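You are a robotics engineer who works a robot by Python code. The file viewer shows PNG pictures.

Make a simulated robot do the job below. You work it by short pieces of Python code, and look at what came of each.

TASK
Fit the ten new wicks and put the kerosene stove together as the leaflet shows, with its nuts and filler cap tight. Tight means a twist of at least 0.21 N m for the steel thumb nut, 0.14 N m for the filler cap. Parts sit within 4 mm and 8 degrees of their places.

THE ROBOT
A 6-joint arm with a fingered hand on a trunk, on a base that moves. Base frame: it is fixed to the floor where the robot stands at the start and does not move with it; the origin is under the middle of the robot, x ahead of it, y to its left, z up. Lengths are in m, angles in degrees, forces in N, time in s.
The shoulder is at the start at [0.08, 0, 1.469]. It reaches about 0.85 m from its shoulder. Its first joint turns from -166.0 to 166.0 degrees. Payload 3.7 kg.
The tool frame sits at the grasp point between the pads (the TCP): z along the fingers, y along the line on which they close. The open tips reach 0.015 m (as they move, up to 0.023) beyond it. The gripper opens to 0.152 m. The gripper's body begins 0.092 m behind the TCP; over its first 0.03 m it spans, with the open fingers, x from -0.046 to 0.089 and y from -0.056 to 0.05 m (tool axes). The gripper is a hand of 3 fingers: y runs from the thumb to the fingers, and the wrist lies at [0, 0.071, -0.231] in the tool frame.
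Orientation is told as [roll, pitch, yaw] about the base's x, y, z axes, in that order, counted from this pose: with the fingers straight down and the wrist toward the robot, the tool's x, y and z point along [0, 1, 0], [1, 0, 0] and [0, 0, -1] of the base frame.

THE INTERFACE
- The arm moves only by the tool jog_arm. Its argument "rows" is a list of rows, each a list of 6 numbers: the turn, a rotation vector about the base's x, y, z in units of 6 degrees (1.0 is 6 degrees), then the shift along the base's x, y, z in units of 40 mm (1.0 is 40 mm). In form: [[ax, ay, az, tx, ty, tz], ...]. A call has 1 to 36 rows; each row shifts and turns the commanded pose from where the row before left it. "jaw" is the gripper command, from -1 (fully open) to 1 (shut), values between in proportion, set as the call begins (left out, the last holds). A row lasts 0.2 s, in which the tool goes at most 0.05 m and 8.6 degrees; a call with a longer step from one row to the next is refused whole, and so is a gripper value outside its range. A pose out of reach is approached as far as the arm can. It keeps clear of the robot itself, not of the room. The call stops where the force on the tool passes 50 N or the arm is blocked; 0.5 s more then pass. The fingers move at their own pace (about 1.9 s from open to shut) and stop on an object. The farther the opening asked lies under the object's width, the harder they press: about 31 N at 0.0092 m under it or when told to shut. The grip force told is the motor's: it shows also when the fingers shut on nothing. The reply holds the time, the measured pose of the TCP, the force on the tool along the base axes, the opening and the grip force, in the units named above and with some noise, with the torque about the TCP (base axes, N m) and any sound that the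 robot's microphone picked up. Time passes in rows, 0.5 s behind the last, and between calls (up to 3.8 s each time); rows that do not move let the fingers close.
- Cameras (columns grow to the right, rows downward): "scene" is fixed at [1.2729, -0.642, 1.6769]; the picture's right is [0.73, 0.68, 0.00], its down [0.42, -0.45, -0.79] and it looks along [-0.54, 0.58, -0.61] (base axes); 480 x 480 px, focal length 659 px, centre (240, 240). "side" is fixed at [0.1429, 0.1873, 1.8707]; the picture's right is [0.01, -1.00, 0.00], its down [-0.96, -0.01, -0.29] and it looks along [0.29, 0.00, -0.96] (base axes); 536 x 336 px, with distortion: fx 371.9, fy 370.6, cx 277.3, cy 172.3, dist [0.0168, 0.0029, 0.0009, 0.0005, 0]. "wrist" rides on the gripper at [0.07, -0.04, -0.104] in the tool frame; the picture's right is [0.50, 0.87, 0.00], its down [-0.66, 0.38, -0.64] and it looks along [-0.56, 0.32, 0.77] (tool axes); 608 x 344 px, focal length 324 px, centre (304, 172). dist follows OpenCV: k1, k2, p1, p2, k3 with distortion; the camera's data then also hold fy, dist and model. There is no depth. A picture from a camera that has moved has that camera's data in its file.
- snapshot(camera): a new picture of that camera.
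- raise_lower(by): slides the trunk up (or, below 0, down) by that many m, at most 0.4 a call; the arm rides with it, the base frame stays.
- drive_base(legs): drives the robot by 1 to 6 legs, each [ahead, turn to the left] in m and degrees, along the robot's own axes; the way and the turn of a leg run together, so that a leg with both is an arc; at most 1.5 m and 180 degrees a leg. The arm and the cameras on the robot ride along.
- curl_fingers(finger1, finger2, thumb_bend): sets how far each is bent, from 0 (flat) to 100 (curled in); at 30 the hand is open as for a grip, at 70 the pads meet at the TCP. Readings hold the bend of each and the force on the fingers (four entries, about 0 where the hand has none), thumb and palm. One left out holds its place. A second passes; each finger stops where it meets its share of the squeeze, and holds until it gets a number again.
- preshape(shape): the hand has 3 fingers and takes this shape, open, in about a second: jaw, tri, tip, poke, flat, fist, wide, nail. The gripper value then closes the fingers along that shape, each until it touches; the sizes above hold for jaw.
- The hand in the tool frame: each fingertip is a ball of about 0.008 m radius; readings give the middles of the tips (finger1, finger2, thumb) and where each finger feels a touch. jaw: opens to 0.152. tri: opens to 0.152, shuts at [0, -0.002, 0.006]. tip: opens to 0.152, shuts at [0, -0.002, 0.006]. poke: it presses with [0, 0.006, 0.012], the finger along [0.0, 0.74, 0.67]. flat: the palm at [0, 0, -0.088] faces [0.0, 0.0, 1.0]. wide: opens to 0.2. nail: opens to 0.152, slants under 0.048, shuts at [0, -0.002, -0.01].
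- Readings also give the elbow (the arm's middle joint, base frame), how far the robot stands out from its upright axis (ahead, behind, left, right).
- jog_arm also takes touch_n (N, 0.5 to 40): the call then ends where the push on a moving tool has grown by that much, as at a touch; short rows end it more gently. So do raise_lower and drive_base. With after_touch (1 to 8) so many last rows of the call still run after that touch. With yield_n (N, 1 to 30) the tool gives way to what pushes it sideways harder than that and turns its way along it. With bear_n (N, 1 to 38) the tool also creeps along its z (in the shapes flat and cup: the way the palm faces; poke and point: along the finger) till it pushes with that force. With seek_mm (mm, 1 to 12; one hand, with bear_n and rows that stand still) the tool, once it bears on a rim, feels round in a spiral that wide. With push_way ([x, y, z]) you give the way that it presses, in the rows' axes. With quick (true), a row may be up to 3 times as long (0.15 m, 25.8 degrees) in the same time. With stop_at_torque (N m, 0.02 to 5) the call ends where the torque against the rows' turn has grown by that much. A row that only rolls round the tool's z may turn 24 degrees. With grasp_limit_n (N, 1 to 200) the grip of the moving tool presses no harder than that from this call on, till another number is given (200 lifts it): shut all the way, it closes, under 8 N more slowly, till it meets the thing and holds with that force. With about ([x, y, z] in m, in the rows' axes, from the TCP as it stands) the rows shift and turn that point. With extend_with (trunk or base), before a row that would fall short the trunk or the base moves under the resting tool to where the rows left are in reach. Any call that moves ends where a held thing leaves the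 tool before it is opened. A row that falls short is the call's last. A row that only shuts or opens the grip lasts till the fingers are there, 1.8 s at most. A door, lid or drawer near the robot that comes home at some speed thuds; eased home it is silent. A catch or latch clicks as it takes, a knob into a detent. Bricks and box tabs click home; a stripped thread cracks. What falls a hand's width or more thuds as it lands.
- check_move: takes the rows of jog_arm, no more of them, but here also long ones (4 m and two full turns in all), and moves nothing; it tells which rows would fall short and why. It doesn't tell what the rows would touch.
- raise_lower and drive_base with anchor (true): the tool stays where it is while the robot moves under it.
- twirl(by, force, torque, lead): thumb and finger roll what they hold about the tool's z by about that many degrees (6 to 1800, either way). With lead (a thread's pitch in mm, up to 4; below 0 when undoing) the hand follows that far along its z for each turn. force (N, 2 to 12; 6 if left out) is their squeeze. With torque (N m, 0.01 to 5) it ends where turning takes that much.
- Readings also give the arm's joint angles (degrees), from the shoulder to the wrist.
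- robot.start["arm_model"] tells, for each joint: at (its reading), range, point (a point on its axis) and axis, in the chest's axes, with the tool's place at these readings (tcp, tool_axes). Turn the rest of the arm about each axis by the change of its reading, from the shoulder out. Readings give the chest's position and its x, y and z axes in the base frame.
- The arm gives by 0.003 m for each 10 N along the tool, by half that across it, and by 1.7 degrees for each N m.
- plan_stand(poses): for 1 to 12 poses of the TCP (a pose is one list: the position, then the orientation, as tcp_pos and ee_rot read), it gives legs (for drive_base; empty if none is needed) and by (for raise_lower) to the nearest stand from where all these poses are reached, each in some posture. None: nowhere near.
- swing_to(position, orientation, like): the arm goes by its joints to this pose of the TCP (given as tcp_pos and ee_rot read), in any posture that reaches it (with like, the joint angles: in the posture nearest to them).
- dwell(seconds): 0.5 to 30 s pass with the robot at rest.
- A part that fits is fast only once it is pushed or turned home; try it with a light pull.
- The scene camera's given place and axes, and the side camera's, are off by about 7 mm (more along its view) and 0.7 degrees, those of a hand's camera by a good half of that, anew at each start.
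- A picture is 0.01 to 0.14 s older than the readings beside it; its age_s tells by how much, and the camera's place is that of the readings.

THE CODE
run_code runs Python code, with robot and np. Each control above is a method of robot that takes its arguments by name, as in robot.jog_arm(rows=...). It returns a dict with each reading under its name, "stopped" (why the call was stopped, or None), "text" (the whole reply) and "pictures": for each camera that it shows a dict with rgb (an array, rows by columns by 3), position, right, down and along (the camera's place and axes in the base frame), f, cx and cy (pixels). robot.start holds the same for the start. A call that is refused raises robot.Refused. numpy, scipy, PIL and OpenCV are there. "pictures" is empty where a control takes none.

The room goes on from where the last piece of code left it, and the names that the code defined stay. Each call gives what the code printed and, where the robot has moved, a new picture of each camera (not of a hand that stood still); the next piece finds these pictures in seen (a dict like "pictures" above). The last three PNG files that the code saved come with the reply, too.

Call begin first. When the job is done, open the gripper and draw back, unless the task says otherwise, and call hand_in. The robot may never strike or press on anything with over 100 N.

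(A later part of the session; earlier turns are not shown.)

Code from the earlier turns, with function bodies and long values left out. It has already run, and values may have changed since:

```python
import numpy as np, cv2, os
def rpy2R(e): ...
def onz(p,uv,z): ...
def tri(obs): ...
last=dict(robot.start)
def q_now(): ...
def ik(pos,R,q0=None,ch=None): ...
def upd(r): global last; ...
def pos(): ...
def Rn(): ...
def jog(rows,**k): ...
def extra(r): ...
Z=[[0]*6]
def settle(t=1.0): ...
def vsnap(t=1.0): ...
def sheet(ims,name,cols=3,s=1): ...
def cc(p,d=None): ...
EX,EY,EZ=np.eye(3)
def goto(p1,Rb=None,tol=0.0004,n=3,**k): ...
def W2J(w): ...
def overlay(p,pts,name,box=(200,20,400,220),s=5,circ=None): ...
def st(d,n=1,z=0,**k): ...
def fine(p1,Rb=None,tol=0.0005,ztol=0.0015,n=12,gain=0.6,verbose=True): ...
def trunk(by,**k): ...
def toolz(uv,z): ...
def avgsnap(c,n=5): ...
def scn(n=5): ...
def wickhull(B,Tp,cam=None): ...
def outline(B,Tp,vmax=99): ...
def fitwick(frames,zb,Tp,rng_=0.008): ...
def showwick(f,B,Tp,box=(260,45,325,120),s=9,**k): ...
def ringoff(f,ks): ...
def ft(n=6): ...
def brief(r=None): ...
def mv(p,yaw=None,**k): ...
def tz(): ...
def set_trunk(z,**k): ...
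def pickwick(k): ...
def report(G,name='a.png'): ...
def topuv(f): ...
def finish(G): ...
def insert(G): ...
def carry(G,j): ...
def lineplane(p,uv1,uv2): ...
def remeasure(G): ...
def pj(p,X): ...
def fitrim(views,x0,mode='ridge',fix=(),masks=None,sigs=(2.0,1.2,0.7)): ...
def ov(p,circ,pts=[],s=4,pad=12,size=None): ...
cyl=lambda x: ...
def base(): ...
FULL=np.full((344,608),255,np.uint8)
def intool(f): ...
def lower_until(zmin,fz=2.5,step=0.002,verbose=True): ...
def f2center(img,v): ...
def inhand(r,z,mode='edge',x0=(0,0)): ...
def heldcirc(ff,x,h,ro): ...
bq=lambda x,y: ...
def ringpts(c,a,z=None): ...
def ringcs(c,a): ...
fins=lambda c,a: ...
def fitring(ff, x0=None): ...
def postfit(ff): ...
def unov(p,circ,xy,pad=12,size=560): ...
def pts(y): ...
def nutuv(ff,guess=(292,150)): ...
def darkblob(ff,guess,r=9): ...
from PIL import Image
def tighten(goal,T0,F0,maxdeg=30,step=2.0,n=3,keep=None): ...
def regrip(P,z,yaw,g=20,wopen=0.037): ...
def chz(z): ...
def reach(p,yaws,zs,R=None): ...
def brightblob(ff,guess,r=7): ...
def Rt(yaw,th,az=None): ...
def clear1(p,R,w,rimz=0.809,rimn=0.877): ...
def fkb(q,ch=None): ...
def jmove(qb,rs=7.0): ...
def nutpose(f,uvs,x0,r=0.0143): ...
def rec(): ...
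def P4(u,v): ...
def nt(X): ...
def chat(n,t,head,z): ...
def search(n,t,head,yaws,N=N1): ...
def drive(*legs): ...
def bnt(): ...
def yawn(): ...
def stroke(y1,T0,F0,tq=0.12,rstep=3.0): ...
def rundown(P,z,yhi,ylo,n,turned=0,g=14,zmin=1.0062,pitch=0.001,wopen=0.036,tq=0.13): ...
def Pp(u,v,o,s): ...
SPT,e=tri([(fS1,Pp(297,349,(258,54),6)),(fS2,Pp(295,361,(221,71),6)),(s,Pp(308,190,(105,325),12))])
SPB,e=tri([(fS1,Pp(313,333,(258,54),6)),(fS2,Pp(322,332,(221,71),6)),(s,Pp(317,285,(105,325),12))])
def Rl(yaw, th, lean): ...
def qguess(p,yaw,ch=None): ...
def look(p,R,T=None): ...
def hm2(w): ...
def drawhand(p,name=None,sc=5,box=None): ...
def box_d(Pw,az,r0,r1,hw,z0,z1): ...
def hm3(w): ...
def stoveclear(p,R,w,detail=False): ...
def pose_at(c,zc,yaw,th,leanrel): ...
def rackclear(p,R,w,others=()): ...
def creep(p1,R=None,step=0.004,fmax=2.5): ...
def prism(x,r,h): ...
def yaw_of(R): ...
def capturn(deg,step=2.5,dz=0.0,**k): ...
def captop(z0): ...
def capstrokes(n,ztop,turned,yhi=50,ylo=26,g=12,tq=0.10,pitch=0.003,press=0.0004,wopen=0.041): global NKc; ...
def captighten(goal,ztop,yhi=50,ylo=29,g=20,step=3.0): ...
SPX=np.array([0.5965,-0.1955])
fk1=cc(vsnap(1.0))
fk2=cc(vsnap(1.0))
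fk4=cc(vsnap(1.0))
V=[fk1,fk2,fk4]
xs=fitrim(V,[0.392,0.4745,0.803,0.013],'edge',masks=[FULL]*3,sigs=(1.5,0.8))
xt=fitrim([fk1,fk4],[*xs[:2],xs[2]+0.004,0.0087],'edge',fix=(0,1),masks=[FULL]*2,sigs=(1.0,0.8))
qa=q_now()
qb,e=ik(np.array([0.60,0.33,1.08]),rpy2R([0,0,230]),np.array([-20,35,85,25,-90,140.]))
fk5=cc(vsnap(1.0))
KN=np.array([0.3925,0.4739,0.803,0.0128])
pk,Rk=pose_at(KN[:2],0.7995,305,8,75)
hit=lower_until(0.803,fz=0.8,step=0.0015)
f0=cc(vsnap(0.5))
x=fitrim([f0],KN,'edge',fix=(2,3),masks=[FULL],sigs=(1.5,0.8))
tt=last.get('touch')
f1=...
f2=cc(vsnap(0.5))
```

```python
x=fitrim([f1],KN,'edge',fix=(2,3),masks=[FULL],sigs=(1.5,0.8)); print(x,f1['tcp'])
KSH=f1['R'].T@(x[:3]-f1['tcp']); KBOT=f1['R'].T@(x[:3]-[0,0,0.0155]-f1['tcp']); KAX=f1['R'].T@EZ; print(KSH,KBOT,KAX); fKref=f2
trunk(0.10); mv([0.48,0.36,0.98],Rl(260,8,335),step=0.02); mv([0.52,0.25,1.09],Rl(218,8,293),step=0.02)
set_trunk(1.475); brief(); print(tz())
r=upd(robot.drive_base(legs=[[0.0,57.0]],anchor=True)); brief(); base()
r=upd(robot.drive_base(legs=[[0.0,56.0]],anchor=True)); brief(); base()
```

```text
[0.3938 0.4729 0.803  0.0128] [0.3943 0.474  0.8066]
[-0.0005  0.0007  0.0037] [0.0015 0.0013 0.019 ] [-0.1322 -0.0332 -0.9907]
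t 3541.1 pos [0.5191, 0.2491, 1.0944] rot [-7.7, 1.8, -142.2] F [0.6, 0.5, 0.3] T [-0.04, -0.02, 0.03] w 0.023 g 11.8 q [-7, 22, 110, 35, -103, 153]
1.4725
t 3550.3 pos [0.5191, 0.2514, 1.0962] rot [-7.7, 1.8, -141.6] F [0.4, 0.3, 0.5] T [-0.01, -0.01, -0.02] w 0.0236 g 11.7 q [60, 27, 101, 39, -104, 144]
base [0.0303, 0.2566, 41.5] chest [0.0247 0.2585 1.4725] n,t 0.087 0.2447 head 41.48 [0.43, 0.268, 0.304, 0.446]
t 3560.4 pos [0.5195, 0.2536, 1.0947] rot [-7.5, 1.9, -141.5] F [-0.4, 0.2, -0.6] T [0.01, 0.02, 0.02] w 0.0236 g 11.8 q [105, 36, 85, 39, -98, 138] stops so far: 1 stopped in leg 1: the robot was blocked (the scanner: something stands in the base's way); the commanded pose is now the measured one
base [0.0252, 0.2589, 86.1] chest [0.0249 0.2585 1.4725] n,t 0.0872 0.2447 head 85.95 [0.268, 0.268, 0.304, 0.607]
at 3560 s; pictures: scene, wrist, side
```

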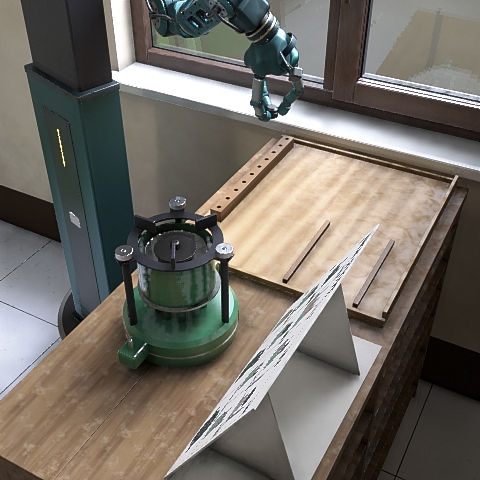

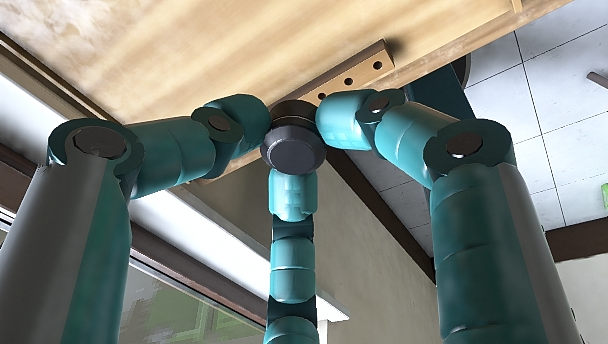

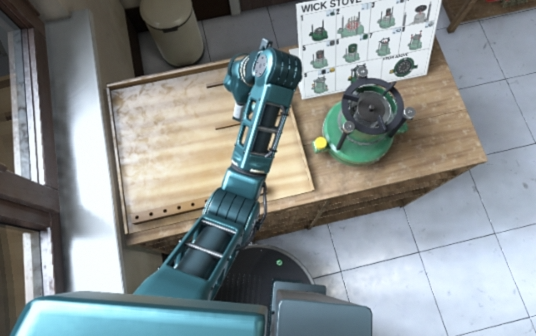

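```python
drive((-0.20,0)); brief()
r=upd(robot.drive_base(legs=[[0.0,17.0]],anchor=True)); brief(); base()
```

```text
['stops so far: 1'] None
base [0.0075, 0.0635, 86.1] chest [0.0102 0.0606 1.4734] n,t 0.0247 0.0563 head 85.95 [0.268, 0.268, 0.304, 0.607]
t 3562.7 pos [0.5049, 0.0574, 1.0954] rot [-7.5, 1.9, -141.5] F [-0.5, -0.2, 0.6] T [0.03, 0.06, -0.01] w 0.0232 g 12.2 q [105, 36, 85, 39, -98, 138] stops so far: 1
t 3566.3 pos [0.5056, 0.0553, 1.0949] rot [-7.5, 2.2, -141.4] F [0.4, -0.4, -0.9] T [0.02, 0.01, 0.04] w 0.0231 g 12.2 q [121, 40, 77, 38, -95, 137] stops so far: 1
base [0.0132, 0.0603, 102.9] chest [0.0102 0.0605 1.4734] n,t 0.0247 0.0562 head 102.73 [0.268, 0.268, 0.304, 0.577]
at 3566 s; pictures: scene, wrist, side
```

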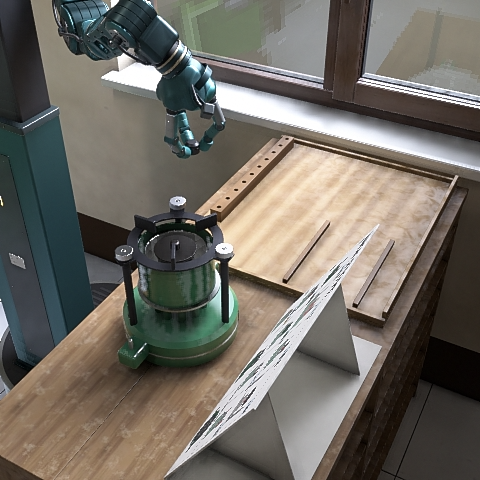

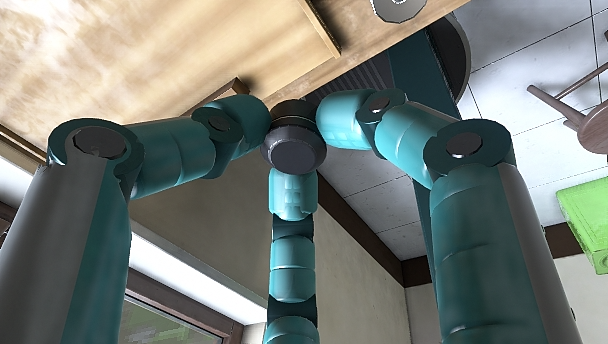

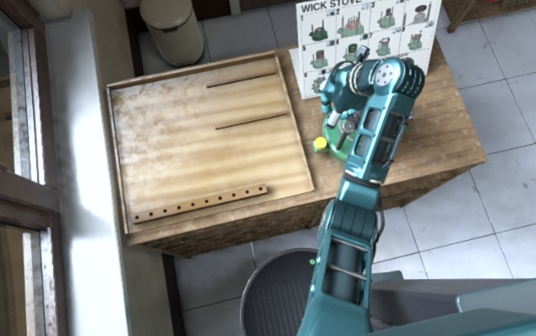

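```python
drive((-0.43,0)); brief()
r=upd(robot.drive_base(legs=[[0.0,-45.0]],anchor=True)); brief(); base()
r=upd(robot.drive_base(legs=[[0.0,-43.0]],anchor=True)); brief(); base()
pS,RS=pose_at(SPX,0.85,228,8,75); print([ (z,np.round(q).astype(int).tolist() if e<1e-3 else 'x') for z in (1.3,1.35,1.4) for q,e in [ik(pS,RS,qguess(pS,228),chz(z))]])
```

```text
['stops so far: 1'] None
base [0.1067, -0.354, 102.8] chest [ 0.1044 -0.3522  1.4723] n,t 0.0153 -0.3671 head 102.63 [0.268, 0.268, 0.304, 0.577]
t 3569.6 pos [0.5991, -0.3585, 1.0943] rot [-7.5, 2.2, -141.5] F [0.5, 0.6, -0.2] T [0.01, 0.0, -0.02] w 0.0233 g 12.8 q [121, 40, 77, 38, -95, 137] stops so far: 1
t 3577.1 pos [0.5978, -0.3577, 1.0943] rot [-7.3, 2.1, -141.7] F [-0.5, -0.1, 0.1] T [-0.04, -0.01, 0.02] w 0.0233 g 11.7 q [77, 30, 96, 39, -102, 142] stops so far: 1
base [0.1065, -0.3465, 57.8] chest [ 0.1043 -0.3523  1.4723] n,t 0.0152 -0.3672 head 57.72 [0.32, 0.268, 0.304, 0.541]
t 3584.4 pos [0.5981, -0.3608, 1.0943] rot [-7.1, 2.2, -142.2] F [-0.3, 0.2, -0.5] T [0.0, -0.01, 0.0] w 0.023 g 12.1 q [29, 23, 109, 38, -104, 148] stops so far: 1
base [0.1042, -0.3492, 14.1] chest [ 0.1042 -0.3523  1.4723] n,t 0.0151 -0.3672 head 14.32 [0.569, 0.268, 0.304, 0.304]
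[(1.3, [6, 19, 99, 30, -87, 150]), (1.35, [6, 17, 92, 31, -79, 145]), (1.4, [6, 16, 82, 33, -70, 140])]
at 3584 s; pictures: scene, wrist, side
```

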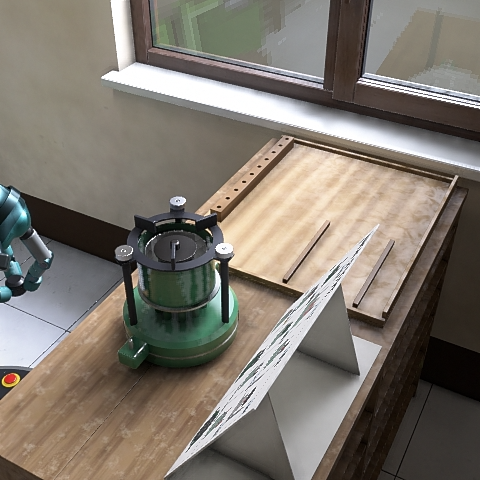

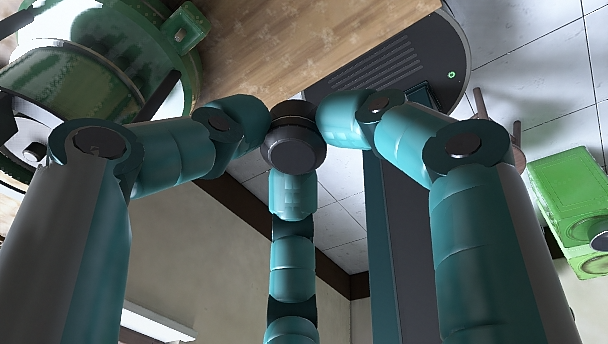

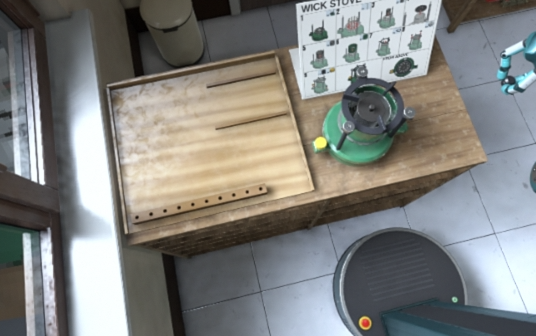

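```python
mv([0.615,-0.31,1.02],RS,step=0.02); trunk(-0.06); mv([0.61,-0.28,0.90],RS,step=0.02); brief(); print(tz(),last.get('touch'),last['finger forces'])
fw=cc(vsnap(1.0))
sheet([f['rgb'][85:190,240:345] for f in (fKref,fw)],'k.png',2,6)
overlay(fw,[SPT,SPB],'w.png',(100,0,420,200),4);
```

```text
t 3588.7 pos [0.6084, -0.2816, 0.8988] rot [-7.6, 1.9, -132.1] F [0.8, 0.0, 0.0] T [0.01, 0.03, 0.02] w 0.0231 g 12.1 q [18, 17, 86, 36, -81, 132] stops so far: 1
1.4123 [[0.0134, 0.0066, 0.0048], [-0.0101, 0.0045, 0.0052], [0.0012, -0.013, 0.0054]] [10.7, 7.7, 0.0, 0.0, 11.0, 0.0]
at 3590 s; pictures: scene, wrist, side, k.png, w.png
```

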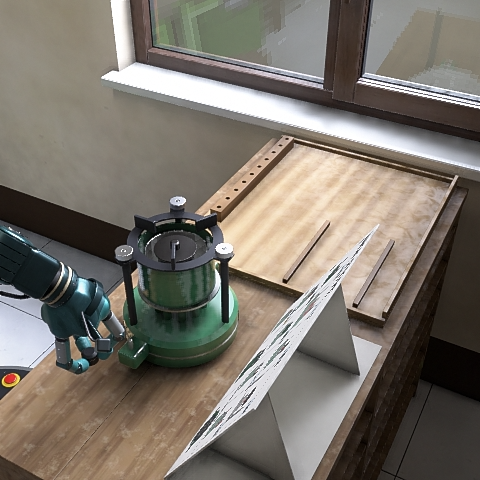

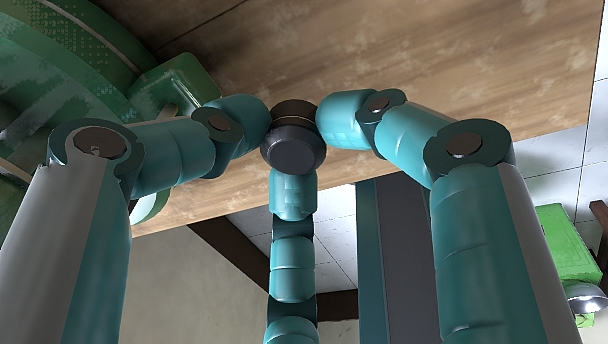

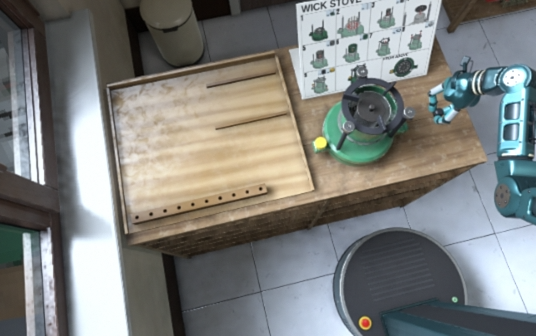

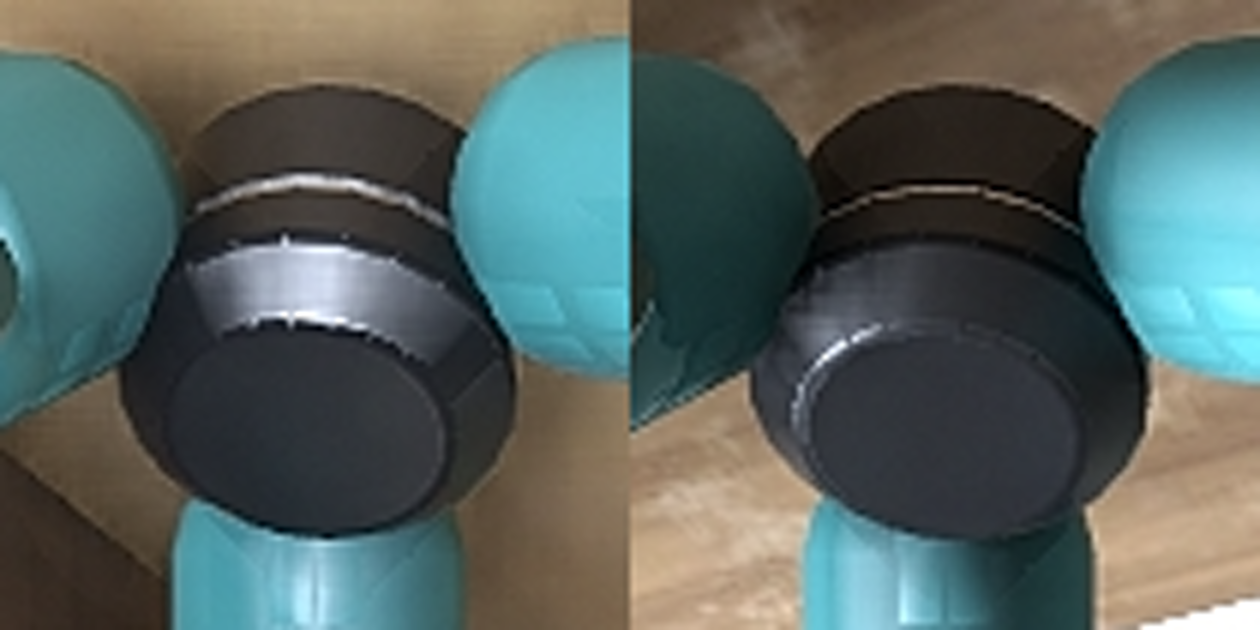

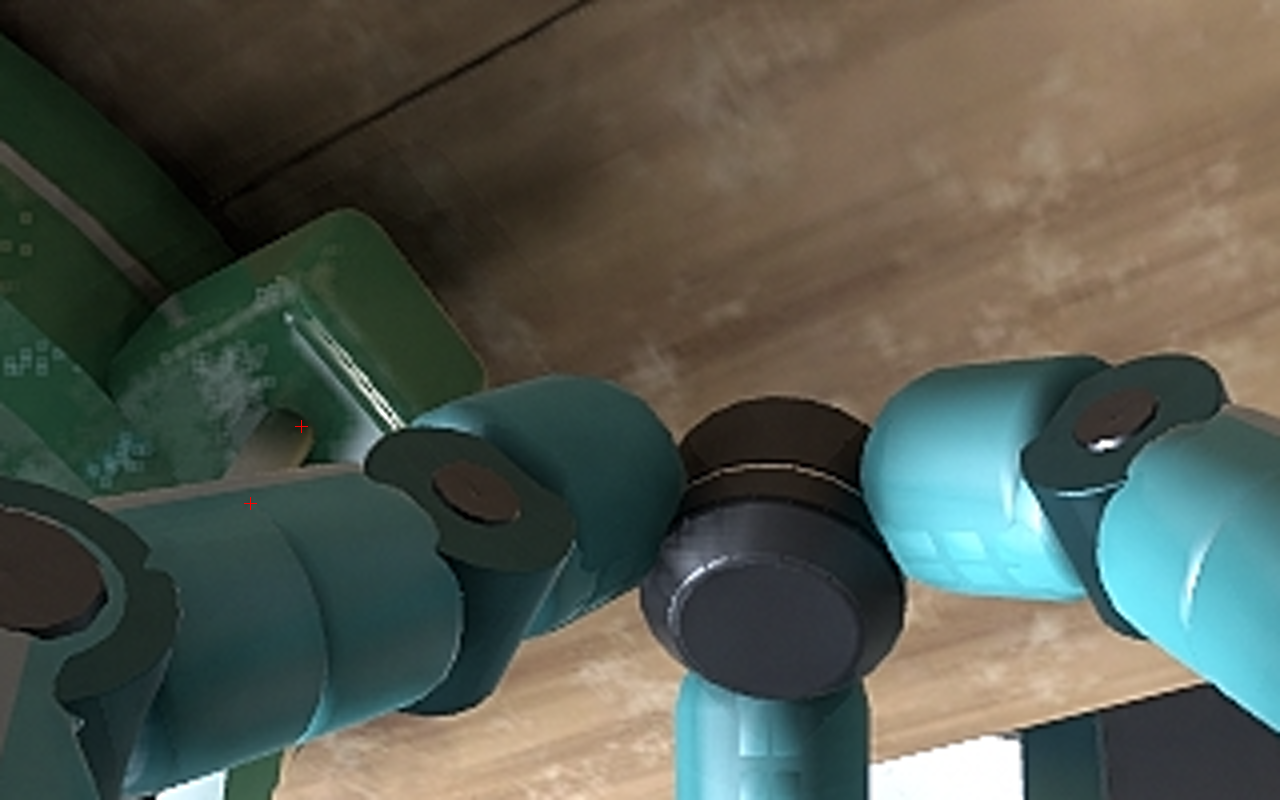

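```python
pS,RS=pose_at(SPX,0.85,228,8,75)
print([(z,round(stoveclear(np.r_[pS[:2],z],RS,0.024)*1000,1)) for z in (0.85,0.86,0.87,0.88,0.89,0.90,0.91)])
mv([pS[0]+0.006,pS[1]-0.03,0.905],RS,step=0.01); fs_a=cc(vsnap(0.8))
ok=creep(np.array([pS[0],pS[1],0.905]),RS); fine([*pS[:2],0.905],RS); brief(); print(ok)
fs_b=cc(vsnap(0.8))
ims=[]
for f in (fs_a,fs_b):
    u,v=pj(f,[SPT])[0].astype(int); o=(u-35,v-45); print(o); g=dict(f); g['rgb']=np.clip((f['rgb']/255.)**0.6*255,0,255).astype(np.uint8); ims.append(overlay(g,[SPT,SPB],None,(o[0],o[1],o[0]+70,o[1]+70),9))
sheet(ims,'k.png',2)
```

```text
[(0.85, np.float64(9.3)), (0.86, np.float64(7.9)), (0.87, np.float64(5.7)), (0.88, np.float64(4.0)), (0.89, np.float64(4.7)), (0.9, np.float64(8.5)), (0.91, np.float64(9.7))]
  fine err [ 0.2 -0.4 -1.4] it 5
t 3606.1 pos [0.5972, -0.1966, 0.9036] rot [-7.6, 2.2, -132.0] F [0.2, 1.0, -0.7] T [0.03, 0.03, 0.0] w 0.0229 g 11.9 q [6, 16, 90, 31, -76, 144] stops so far: 1
True
(np.int64(218), np.int64(49))
(np.int64(264), np.int64(35))
at 3607 s; pictures: scene, wrist, side, k.png
```

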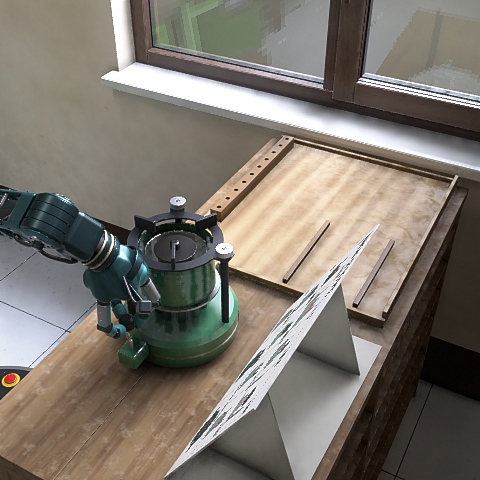

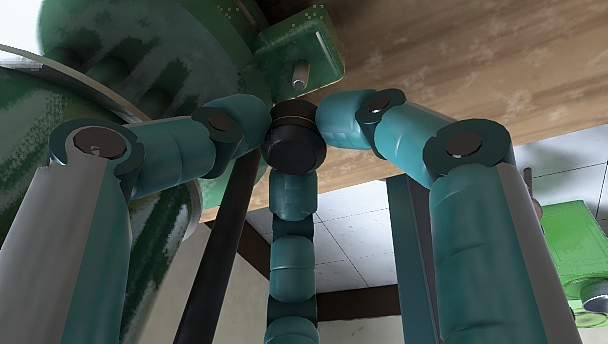

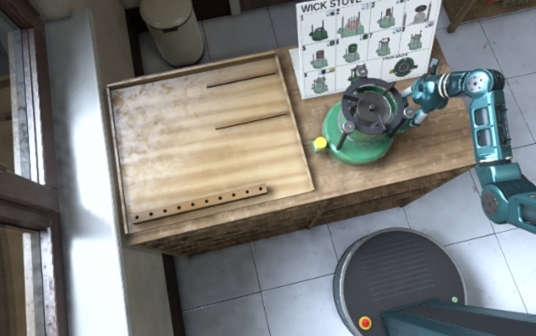

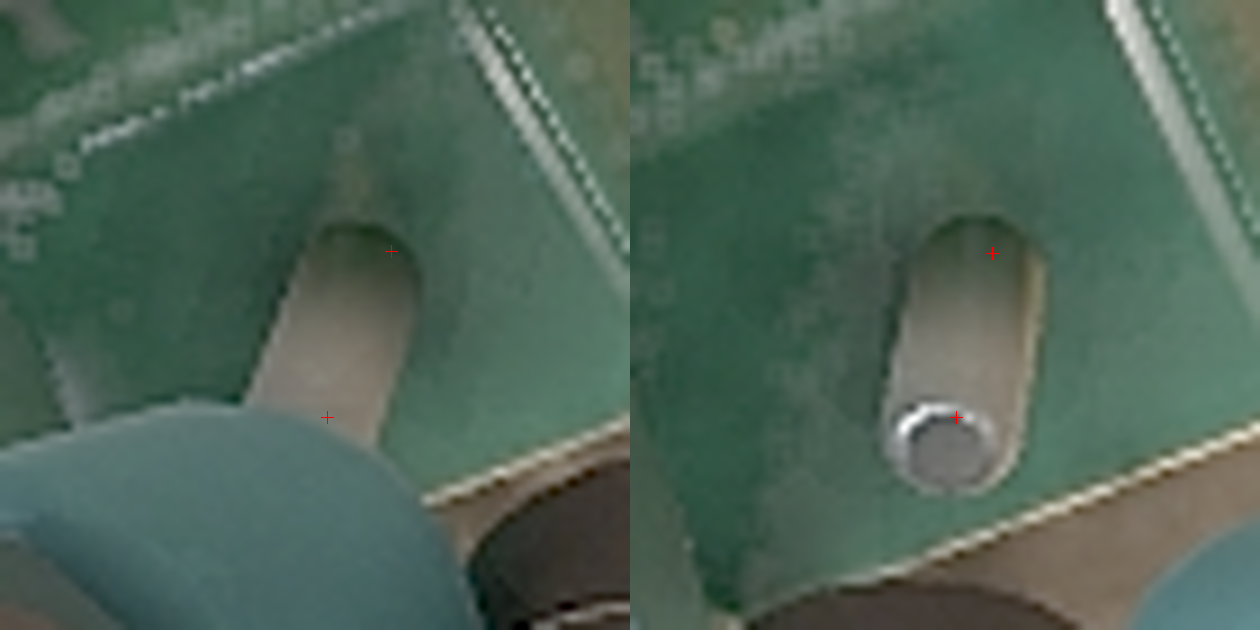

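```python
ut=Pp(317,447,(264,35),9); uf=Pp(348,274,(264,35),9)
print(onz(fs_b,ut,0.849),onz(fs_b,uf,0.829),onz(fs_a,Pp(358,283,(218,49),9),0.829),tri([(fs_b,uf),(fs_a,Pp(358,283,(218,49),9))]))
SP2=0.5*(onz(fs_b,ut,0.849)+onz(fs_b,uf,0.829))[:2]
kb=fs_b['R']@KBOT; print('bottom offset',kb,'axis',fs_b['R']@KAX)
tS=SP2-kb[:2]; print(SP2,tS)
fine([*tS,0.904],RS,tol=0.0005)
hit=lower_until(0.891,fz=1.5,step=0.005); fine([*tS,pos()[2]],RS,tol=0.0005)
fs_c=cc(vsnap(0.8)); g=dict(fs_c); g['rgb']=np.clip((fs_c['rgb']/255.)**0.6*255,0,255).astype(np.uint8)
overlay(g,[np.r_[SP2,0.849],np.r_[SP2,0.829]],'k.png',(245,55,345,185),8,circ=[(np.r_[SP2,0.849],0.003),(np.r_[SP2,0.829],0.004),(fs_c['tcp']+fs_c['R']@KBOT,0.0128)]); brief()
```

```text
[ 0.595  -0.1946  0.849 ] [ 0.595  -0.1945  0.829 ] [ 0.5943 -0.1927  0.829 ] (array([ 0.5999, -0.1966,  0.8393]), [0.0001, 0.0001])
bottom offset [-0.0011  0.0003 -0.0191] axis [-0.0035 -0.0039  1.    ]
[ 0.595  -0.1946] [ 0.5961 -0.1948]
  fine err [-0.9  2.   0.4] it 12
    [ 0.596  -0.1952  0.8992] [-0.03  0.07 -0.27] [-0.01, 0.01, 0.0] stops so far: 1
    [ 0.5955 -0.1945  0.8953] [ 0.06  0.11 -0.36] [0.01, 0.01, 0.01] stops so far: 1
    [ 0.5963 -0.1955  0.89  ] [ 0.01 -0.05 -0.26] [0.0, -0.02, -0.03] stops so far: 1
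  fine err [-0.2 -0.2  0.6] it 2
t 3625.7 pos [0.5958, -0.195, 0.8905] rot [-7.6, 2.2, -132.0] F [0.07, 0.12, -0.07] T [0.01, -0.01, 0.03] w 0.0234 g 8.4 q [6, 16, 90, 31, -76, 144] stops so far: 1
at 3626 s; pictures: scene, wrist, side, k.png
```

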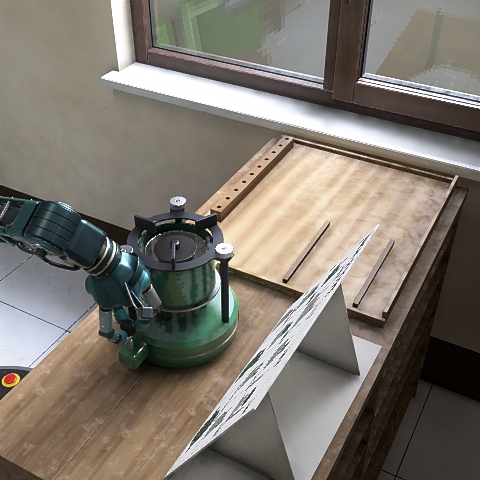

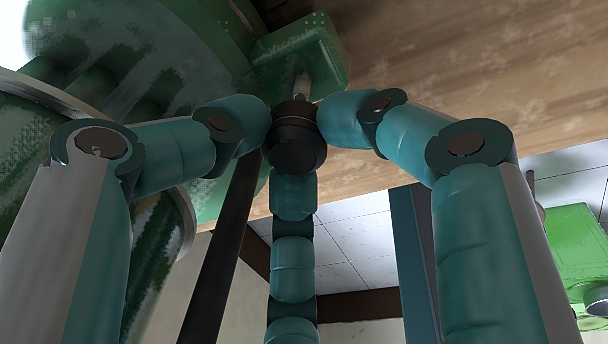

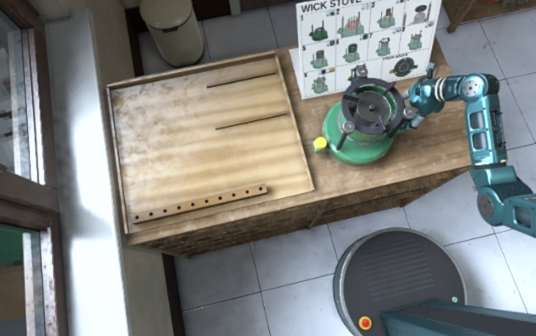

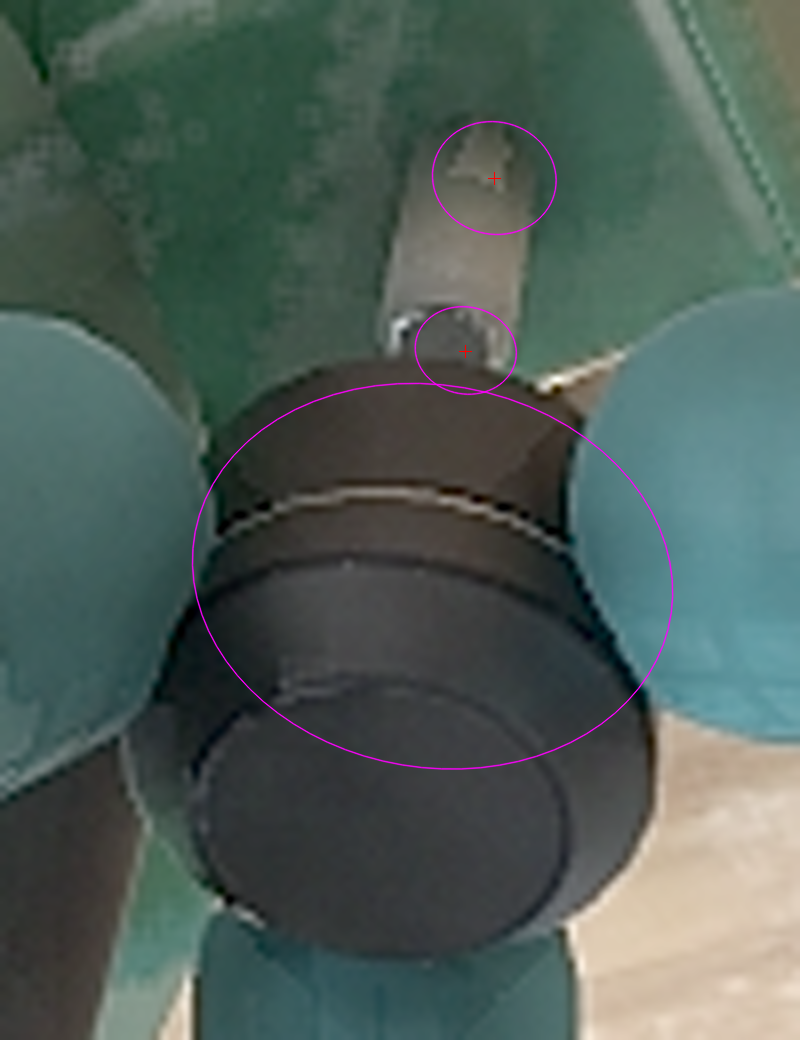

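```python
U=lambda a:np.array([np.cos(np.radians(a)),np.sin(np.radians(a))])
tS=pos()[:2]+0.0012*U(78)+0.0007*U(168); print(tS)
fine([*tS,0.8895],RS,tol=0.0005)
trunk(0.877-pos()[2])
fs_c=cc(vsnap(0.6)); g=dict(fs_c); g['rgb']=np.clip((fs_c['rgb']/255.)**0.6*255,0,255).astype(np.uint8); i1=overlay(g,[np.r_[SP2,0.829]],None,(245,55,345,185),6,circ=[(np.r_[SP2,0.829],0.004)])
hit=lower_until(0.852,fz=2.0,step=0.0015); print(hit,last.get('touch'))
fs_c=cc(vsnap(0.6)); g=dict(fs_c); g['rgb']=np.clip((fs_c['rgb']/255.)**0.6*255,0,255).astype(np.uint8); i2=overlay(g,[np.r_[SP2,0.829]],None,(245,55,345,185),6,circ=[(np.r_[SP2,0.829],0.004)])
sheet([i1,i2],'k.png',2)
```

```text
[ 0.5954 -0.1937]
  fine err [ 0.3 -0.8 -1.5] it 12
    [ 0.5948 -0.1928  0.8755] [ 0.06  0.3  -0.09] [0.0, 0.02, 0.0] stops so far: 1
    [ 0.5961 -0.1943  0.8743] [ 0.    0.44 -0.1 ] [-0.02, 0.0, -0.02] stops so far: 1
    [ 0.5956 -0.1939  0.8736] [0.14 0.31 0.19] [0.0, 0.01, 0.01] stops so far: 1
    [ 0.5956 -0.1945  0.8731] [0.19 0.69 0.2 ] [0.01, -0.02, 0.0] stops so far: 1
    [ 0.5945 -0.1933  0.8713] [-0.34  0.53 -0.19] [-0.02, 0.0, 0.01] stops so far: 1
    [ 0.5955 -0.1936  0.8676] [ 0.14  0.49 -0.02] [-0.01, 0.01, 0.03] stops so far: 1
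    [ 0.5953 -0.1948  0.8676] [-0.37  0.67  0.08] [0.02, 0.0, -0.03] stops so far: 1
    [ 0.5958 -0.1932  0.8663] [-0.14  1.09  0.  ] [0.05, 0.0, 0.01] stops so far: 1
    [ 0.5953 -0.1932  0.8659] [-0.48  1.03  0.3 ] [0.03, -0.03, 0.01] stops so far: 1
    [ 0.5956 -0.1945  0.8629] [0.05 0.73 0.02] [-0.02, -0.02, 0.03] stops so far: 1
    [ 0.5953 -0.1939  0.8616] [ 0.1  -0.06 -0.02] [-0.01, 0.03, 0.02] stops so far: 1
    [ 0.5951 -0.1945  0.8603] [ 0.26  0.8  -0.11] [0.02, 0.03, 0.0] stops so far: 1
    [ 0.5956 -0.1939  0.8578] [0.3  0.88 0.2 ] [0.0, -0.04, 0.02] stops so far: 1
    [ 0.596  -0.1937  0.8577] [-0.09  0.54  0.06] [-0.02, -0.01, 0.03] stops so far: 1
    [ 0.5955 -0.1933  0.857 ] [0.84 2.19 2.56] [-0.01, -0.03, -0.06] stops so far: 1
True [[0.0135, 0.0056, 0.0047], [-0.0098, 0.0055, 0.0044], [0.0008, -0.0128, 0.0052]]
at 3662 s; pictures: scene, wrist, side, k.png
```

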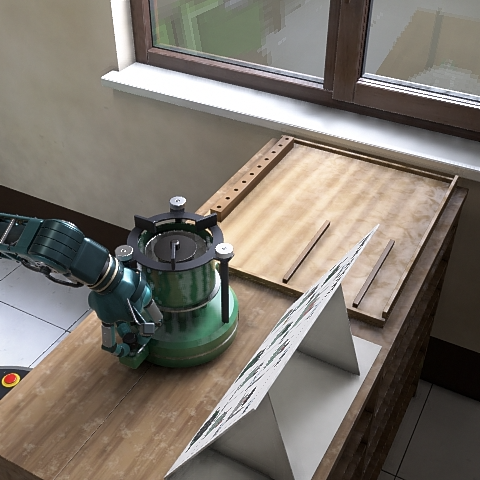

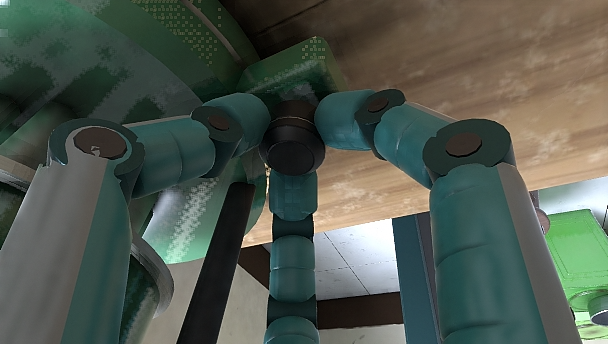

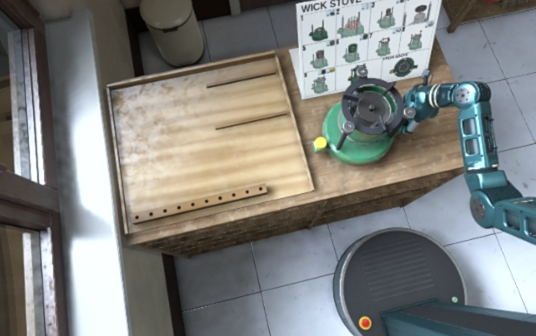

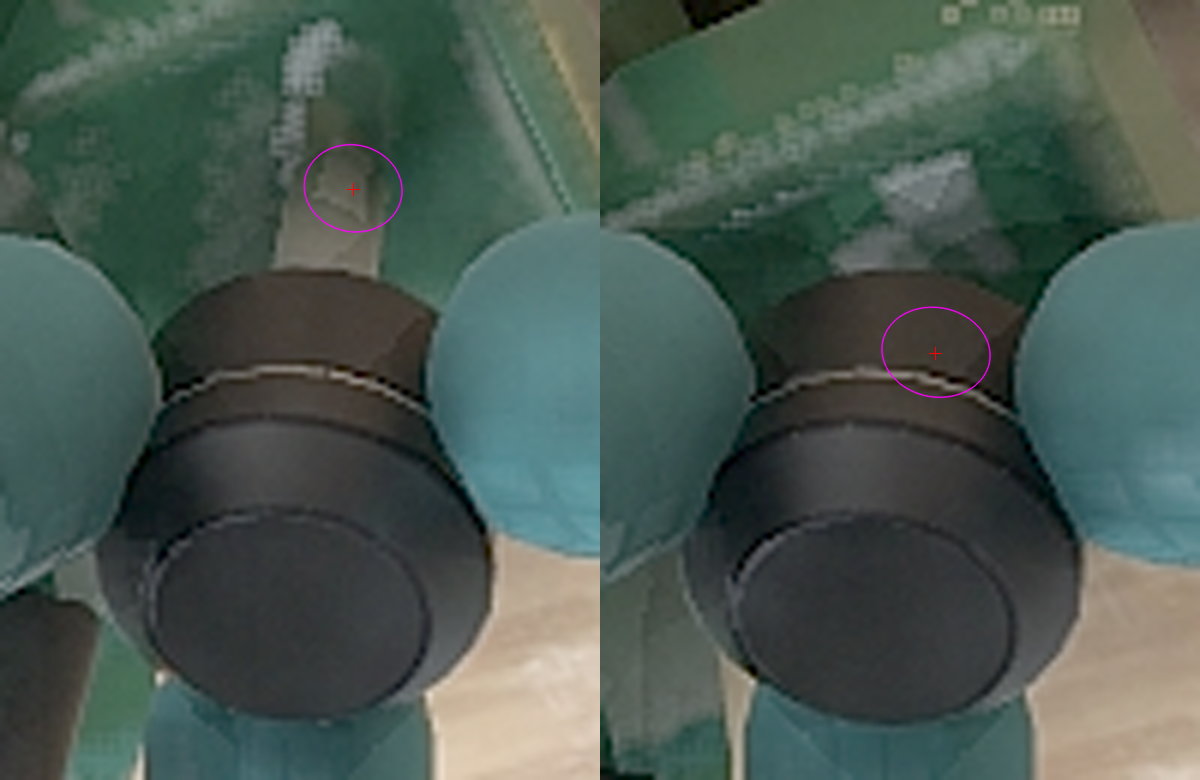

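```python
jog([[0,0,0,0.0002/0.04,0.0006/0.04,0]]+Z*3,jaw=1.0,grasp_limit_n=25); settle(0.6); brief(); print(last['finger forces'])
def ex(r): return [l for l in extra(r) if not l.startswith(('touch:','mean force','stops so far'))]
for i in range(12):
    r=trunk(-0.001); e1=ex(r); settle(0.6); F=np.array(last['mean force'])
    print(pos(),np.round(F,1),last['torque'],last['finger forces'],np.round(np.array(last['touch'])[:,2],4),e1,ex(last))
    if F[2]>14 or np.hypot(*F[:2])>6 or e1: break
fs_d=cc(vsnap(0.6)); g=dict(fs_d); g['rgb']=np.clip((fs_d['rgb']/255.)**0.6*255,0,255).astype(np.uint8); i3=overlay(g,[np.r_[SP2,0.829]],None,(245,55,345,185),6,circ=[(np.r_[SP2,0.829],0.004)])
sheet([i2,i3],'k.png',2)
```

```text
t 3663.9 pos [0.5944, -0.1943, 0.8543] rot [-7.4, 2.0, -132.0] F [-0.1, 1.05, 0.9] T [-0.11, 0.0, -0.03] w 0.0235 g 25.1 q [5, 16, 90, 31, -76, 144] stops so far: 1
[24.0, 19.6, 0.0, 0.0, 24.1, 0.1]
[ 0.5943 -0.1943  0.8541] [-0.4  0.7  2.5] [-0.1, 0.03, 0.01] [24.1, 19.2, 0.1, 0.1, 24.8, 0.1] [0.0058 0.0041 0.0034] [] []
[ 0.596  -0.193   0.8548] [-1.3  1.   3.6] [-0.11, -0.02, 0.02] [23.9, 18.6, 0.0, 0.1, 25.4, 0.0] [0.0051 0.0038 0.0041] [] []
[ 0.5959 -0.1929  0.8547] [-0.5  0.4  4.3] [-0.14, 0.04, 0.05] [24.4, 18.5, 0.0, 0.0, 25.9, 0.1] [0.0045 0.003  0.0021] [] []
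[ 0.596  -0.193   0.8545] [-0.7 -0.6  6. ] [-0.11, -0.02, 0.0] [24.9, 18.5, 0.0, 0.1, 25.7, 0.1] [0.004  0.0044 0.0026] [] []
[ 0.596  -0.193   0.8544] [-1.2  0.   8.4] [-0.15, 0.03, 0.0] [24.9, 18.3, 0.0, 0.0, 26.0, 0.0] [0.0045 0.0038 0.0027] [] []
[ 0.5953 -0.1945  0.8538] [-1.8 -0.2 10.2] [-0.19, 0.03, 0.05] [25.0, 19.1, 0.1, 0.0, 26.6, 0.0] [0.0051 0.0037 0.0028] [] []
[ 0.5953 -0.1945  0.8537] [-1.8 -0.1  9.7] [-0.19, 0.04, -0.01] [25.3, 19.1, 0.0, 0.0, 27.2, 0.0] [0.0043 0.0041 0.0029] [] []
[ 0.5953 -0.1945  0.8535] [-2.1  0.1 11.8] [-0.14, 0.07, 0.07] [25.8, 19.3, 0.0, 0.0, 27.2, 0.0] [0.0038 0.0032 0.0021] [] []
[ 0.5954 -0.1945  0.8533] [-2.5 -0.7 13.7] [-0.19, 0.02, 0.02] [25.9, 19.6, 0.0, 0.0, 27.2, 0.0] [0.0043 0.0043 0.0032] [] []
[ 0.5948 -0.1938  0.8537] [-3.3 -0.8 15.9] [-0.2, 0.04, 0.05] [25.9, 19.5, 0.0, 0.1, 26.9, 0.1] [0.0036 0.0037 0.003 ] [] []
at 3679 s; pictures: scene, wrist, side, k.png
```

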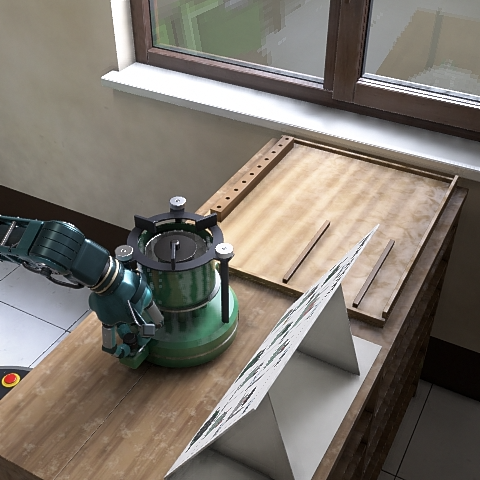

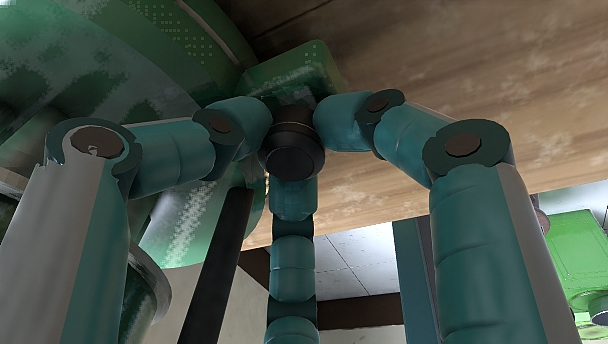

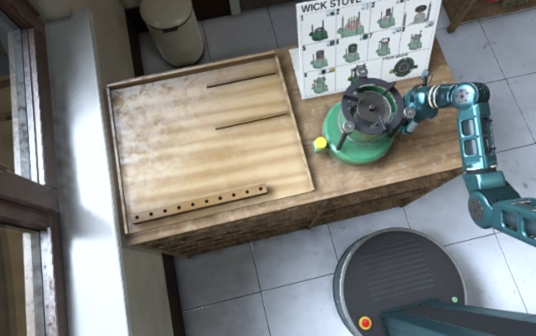

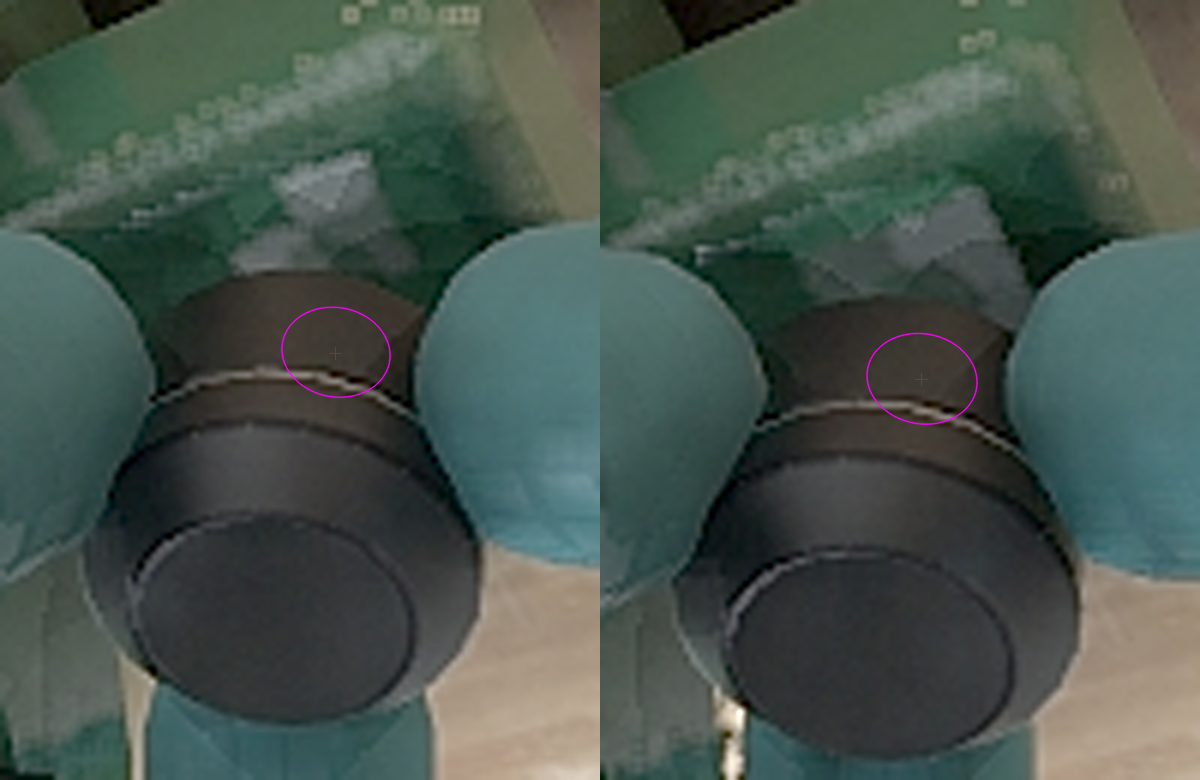

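```python
r=trunk(0.007); settle(0.6); print(pos(),last['mean force'],ex(r))
for i in range(9):
    r=trunk(0.001); e1=ex(r); settle(0.6); F=np.array(last['mean force'])
    print(pos(),np.round(F,1),last['torque'],last['finger forces'],e1,ex(last))
    if F[2]<-3.5 or pos()[2]>0.8605: break
fs_e=cc(vsnap(0.6)); g=dict(fs_e); g['rgb']=np.clip((fs_e['rgb']/255.)**0.6*255,0,255).astype(np.uint8); i4=overlay(g,[np.r_[SP2,0.829]],None,(245,55,345,185),6,circ=[(np.r_[SP2,0.829],0.004)])
sheet([i3,i4],'k.png',2)
```

```text
[ 0.5951 -0.1942  0.8542] [-0.93, 0.33, 3.51] []
[ 0.5951 -0.1942  0.8543] [-0.6  0.2  2.6] [-0.19, 0.02, 0.08] [23.8, 17.0, 0.1, 0.1, 26.1, 0.0] [] []
[ 0.5952 -0.1939  0.8548] [-0.1  0.8  1.9] [-0.16, -0.01, 0.01] [16.7, 11.9, 0.1, 0.0, 21.0, 0.0] [] []
[ 0.5954 -0.194   0.8545] [ 0.1  0.6 -1.7] [-0.22, 0.02, 0.03] [17.2, 11.6, 0.1, 0.0, 21.4, 0.0] [] []
[ 0.5953 -0.1941  0.8547] [-1.2 -0.7 -5.2] [-0.16, 0.03, 0.01] [22.3, 17.0, 0.0, 0.0, 24.9, 0.1] [] []
at 3686 s; pictures: scene, wrist, side, k.png
```

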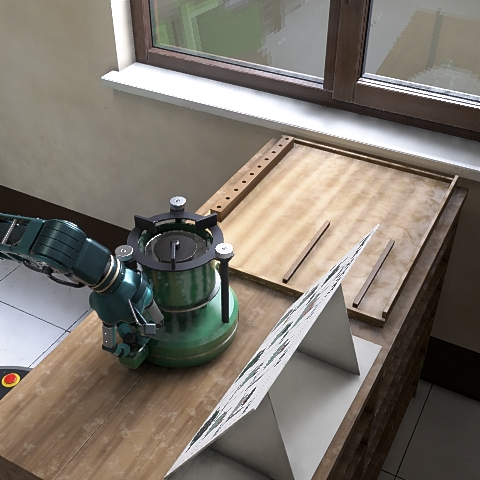

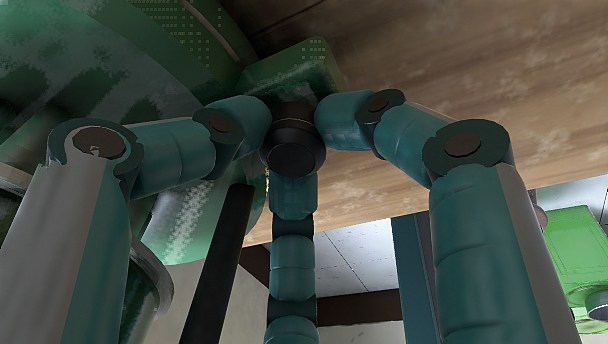

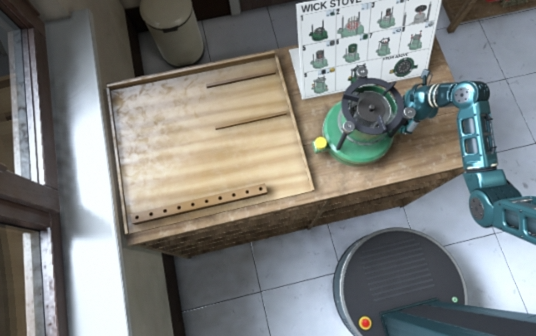

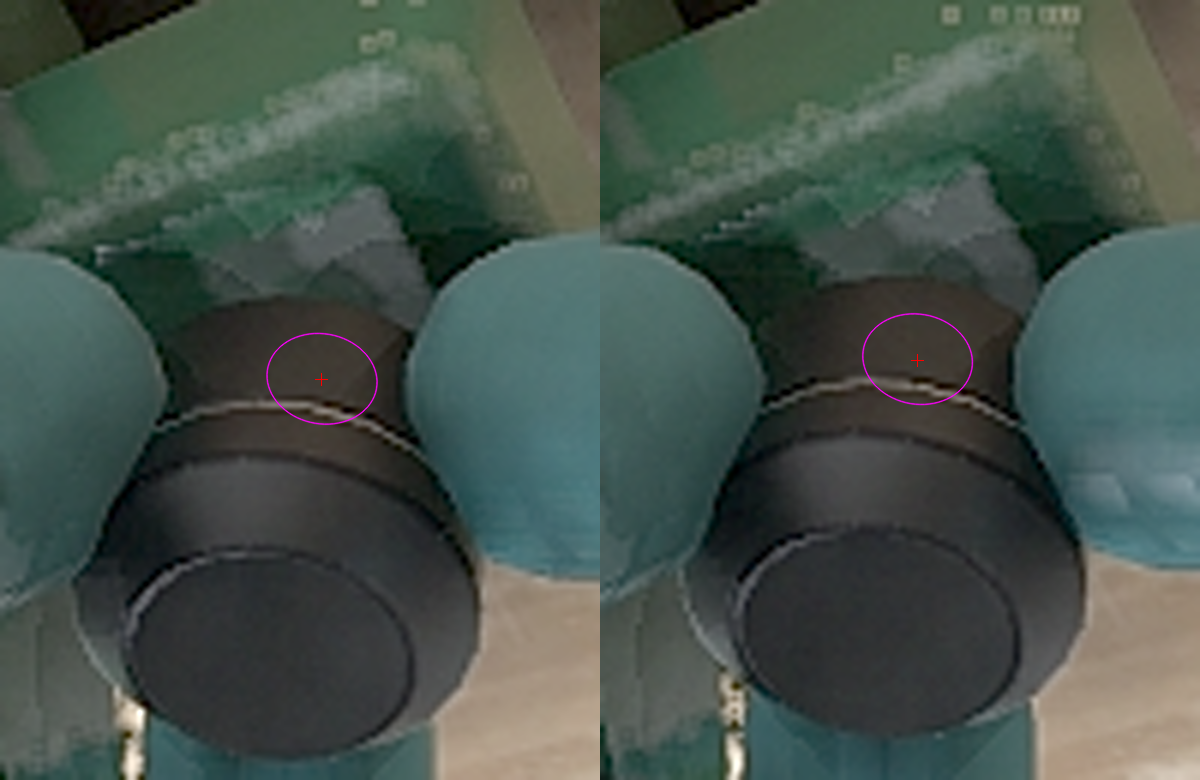

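```python
trunk(-0.0015); r=jog(Z*2,jaw=W2J(0.033)); print(ex(r)); settle(0.6); brief(); print(last.get('touch'))
fo=cc(vsnap(0.5)); x=fitrim([fo],[*SP2,0.855,0.0128],'edge',fix=(3,),masks=[FULL],sigs=(1.5,0.8)); print('shoulder',x)
F0,T0=ft(4)
r=jog(Z*4,jaw=1.0,grasp_limit_n=7); F,T=ft(4); print('grip',np.round(F-F0,1),np.round(T-T0,3),last['finger forces'],ex(r))
z0=pos()[2]; nup=0
for i in range(7):
    r=trunk(0.001); nup+=1; e1=ex(r); F,T=ft(2)
    print(pos(),np.round(F-F0,1),np.round(T-T0,2),last['finger forces'],e1,ex(last))
    if F[2]-F0[2]<-3 or pos()[2]>z0+0.004: break
fs_e=cc(vsnap(0.6)); x=fitrim([fs_e],x,'edge',fix=(3,),masks=[FULL],sigs=(1.5,0.8)); print('shoulder',x)
G=lambda f:np.clip((f['rgb']/255.)**0.6*255,0,255).astype(np.uint8)
sheet([G(f)[55:185,245:345] for f in (fo,fs_e)],'k.png',2,6)
```

```text
[]
t 3689.2 pos [0.5954, -0.194, 0.8545] rot [-7.7, 1.8, -131.9] F [0.22, -0.12, 0.33] T [0.01, 0.01, -0.02] w 0.0335 g 0.0 q [5, 16, 90, 31, -76, 144] stops so far: 1
None
shoulder [ 0.5941 -0.1934  0.855   0.0128]
grip [0.1 0.5 0.2] [ 0.    -0.01  -0.053] [7.1, 6.0, 0.0, 0.0, 8.1, 0.0] []
[ 0.5956 -0.194   0.8542] [-0.3 -0.1 -0.1] [-0.03 -0.02 -0.06] [6.3, 5.7, 0.1, 0.0, 7.7, 0.0] [] []
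[ 0.5957 -0.194   0.8546] [-0.6 -0.1 -1.9] [-0.04  0.01 -0.06] [6.7, 5.1, 0.0, 0.0, 7.4, 0.0] [] []
[ 0.5957 -0.1939  0.855 ] [-1.1 -0.9 -5.2] [-0.03  0.03 -0.04] [6.5, 5.4, 0.0, 0.1, 7.3, 0.0] [] []
shoulder [ 0.5944 -0.1935  0.8553  0.0128]
at 3701 s; pictures: scene, wrist, side, k.png
```

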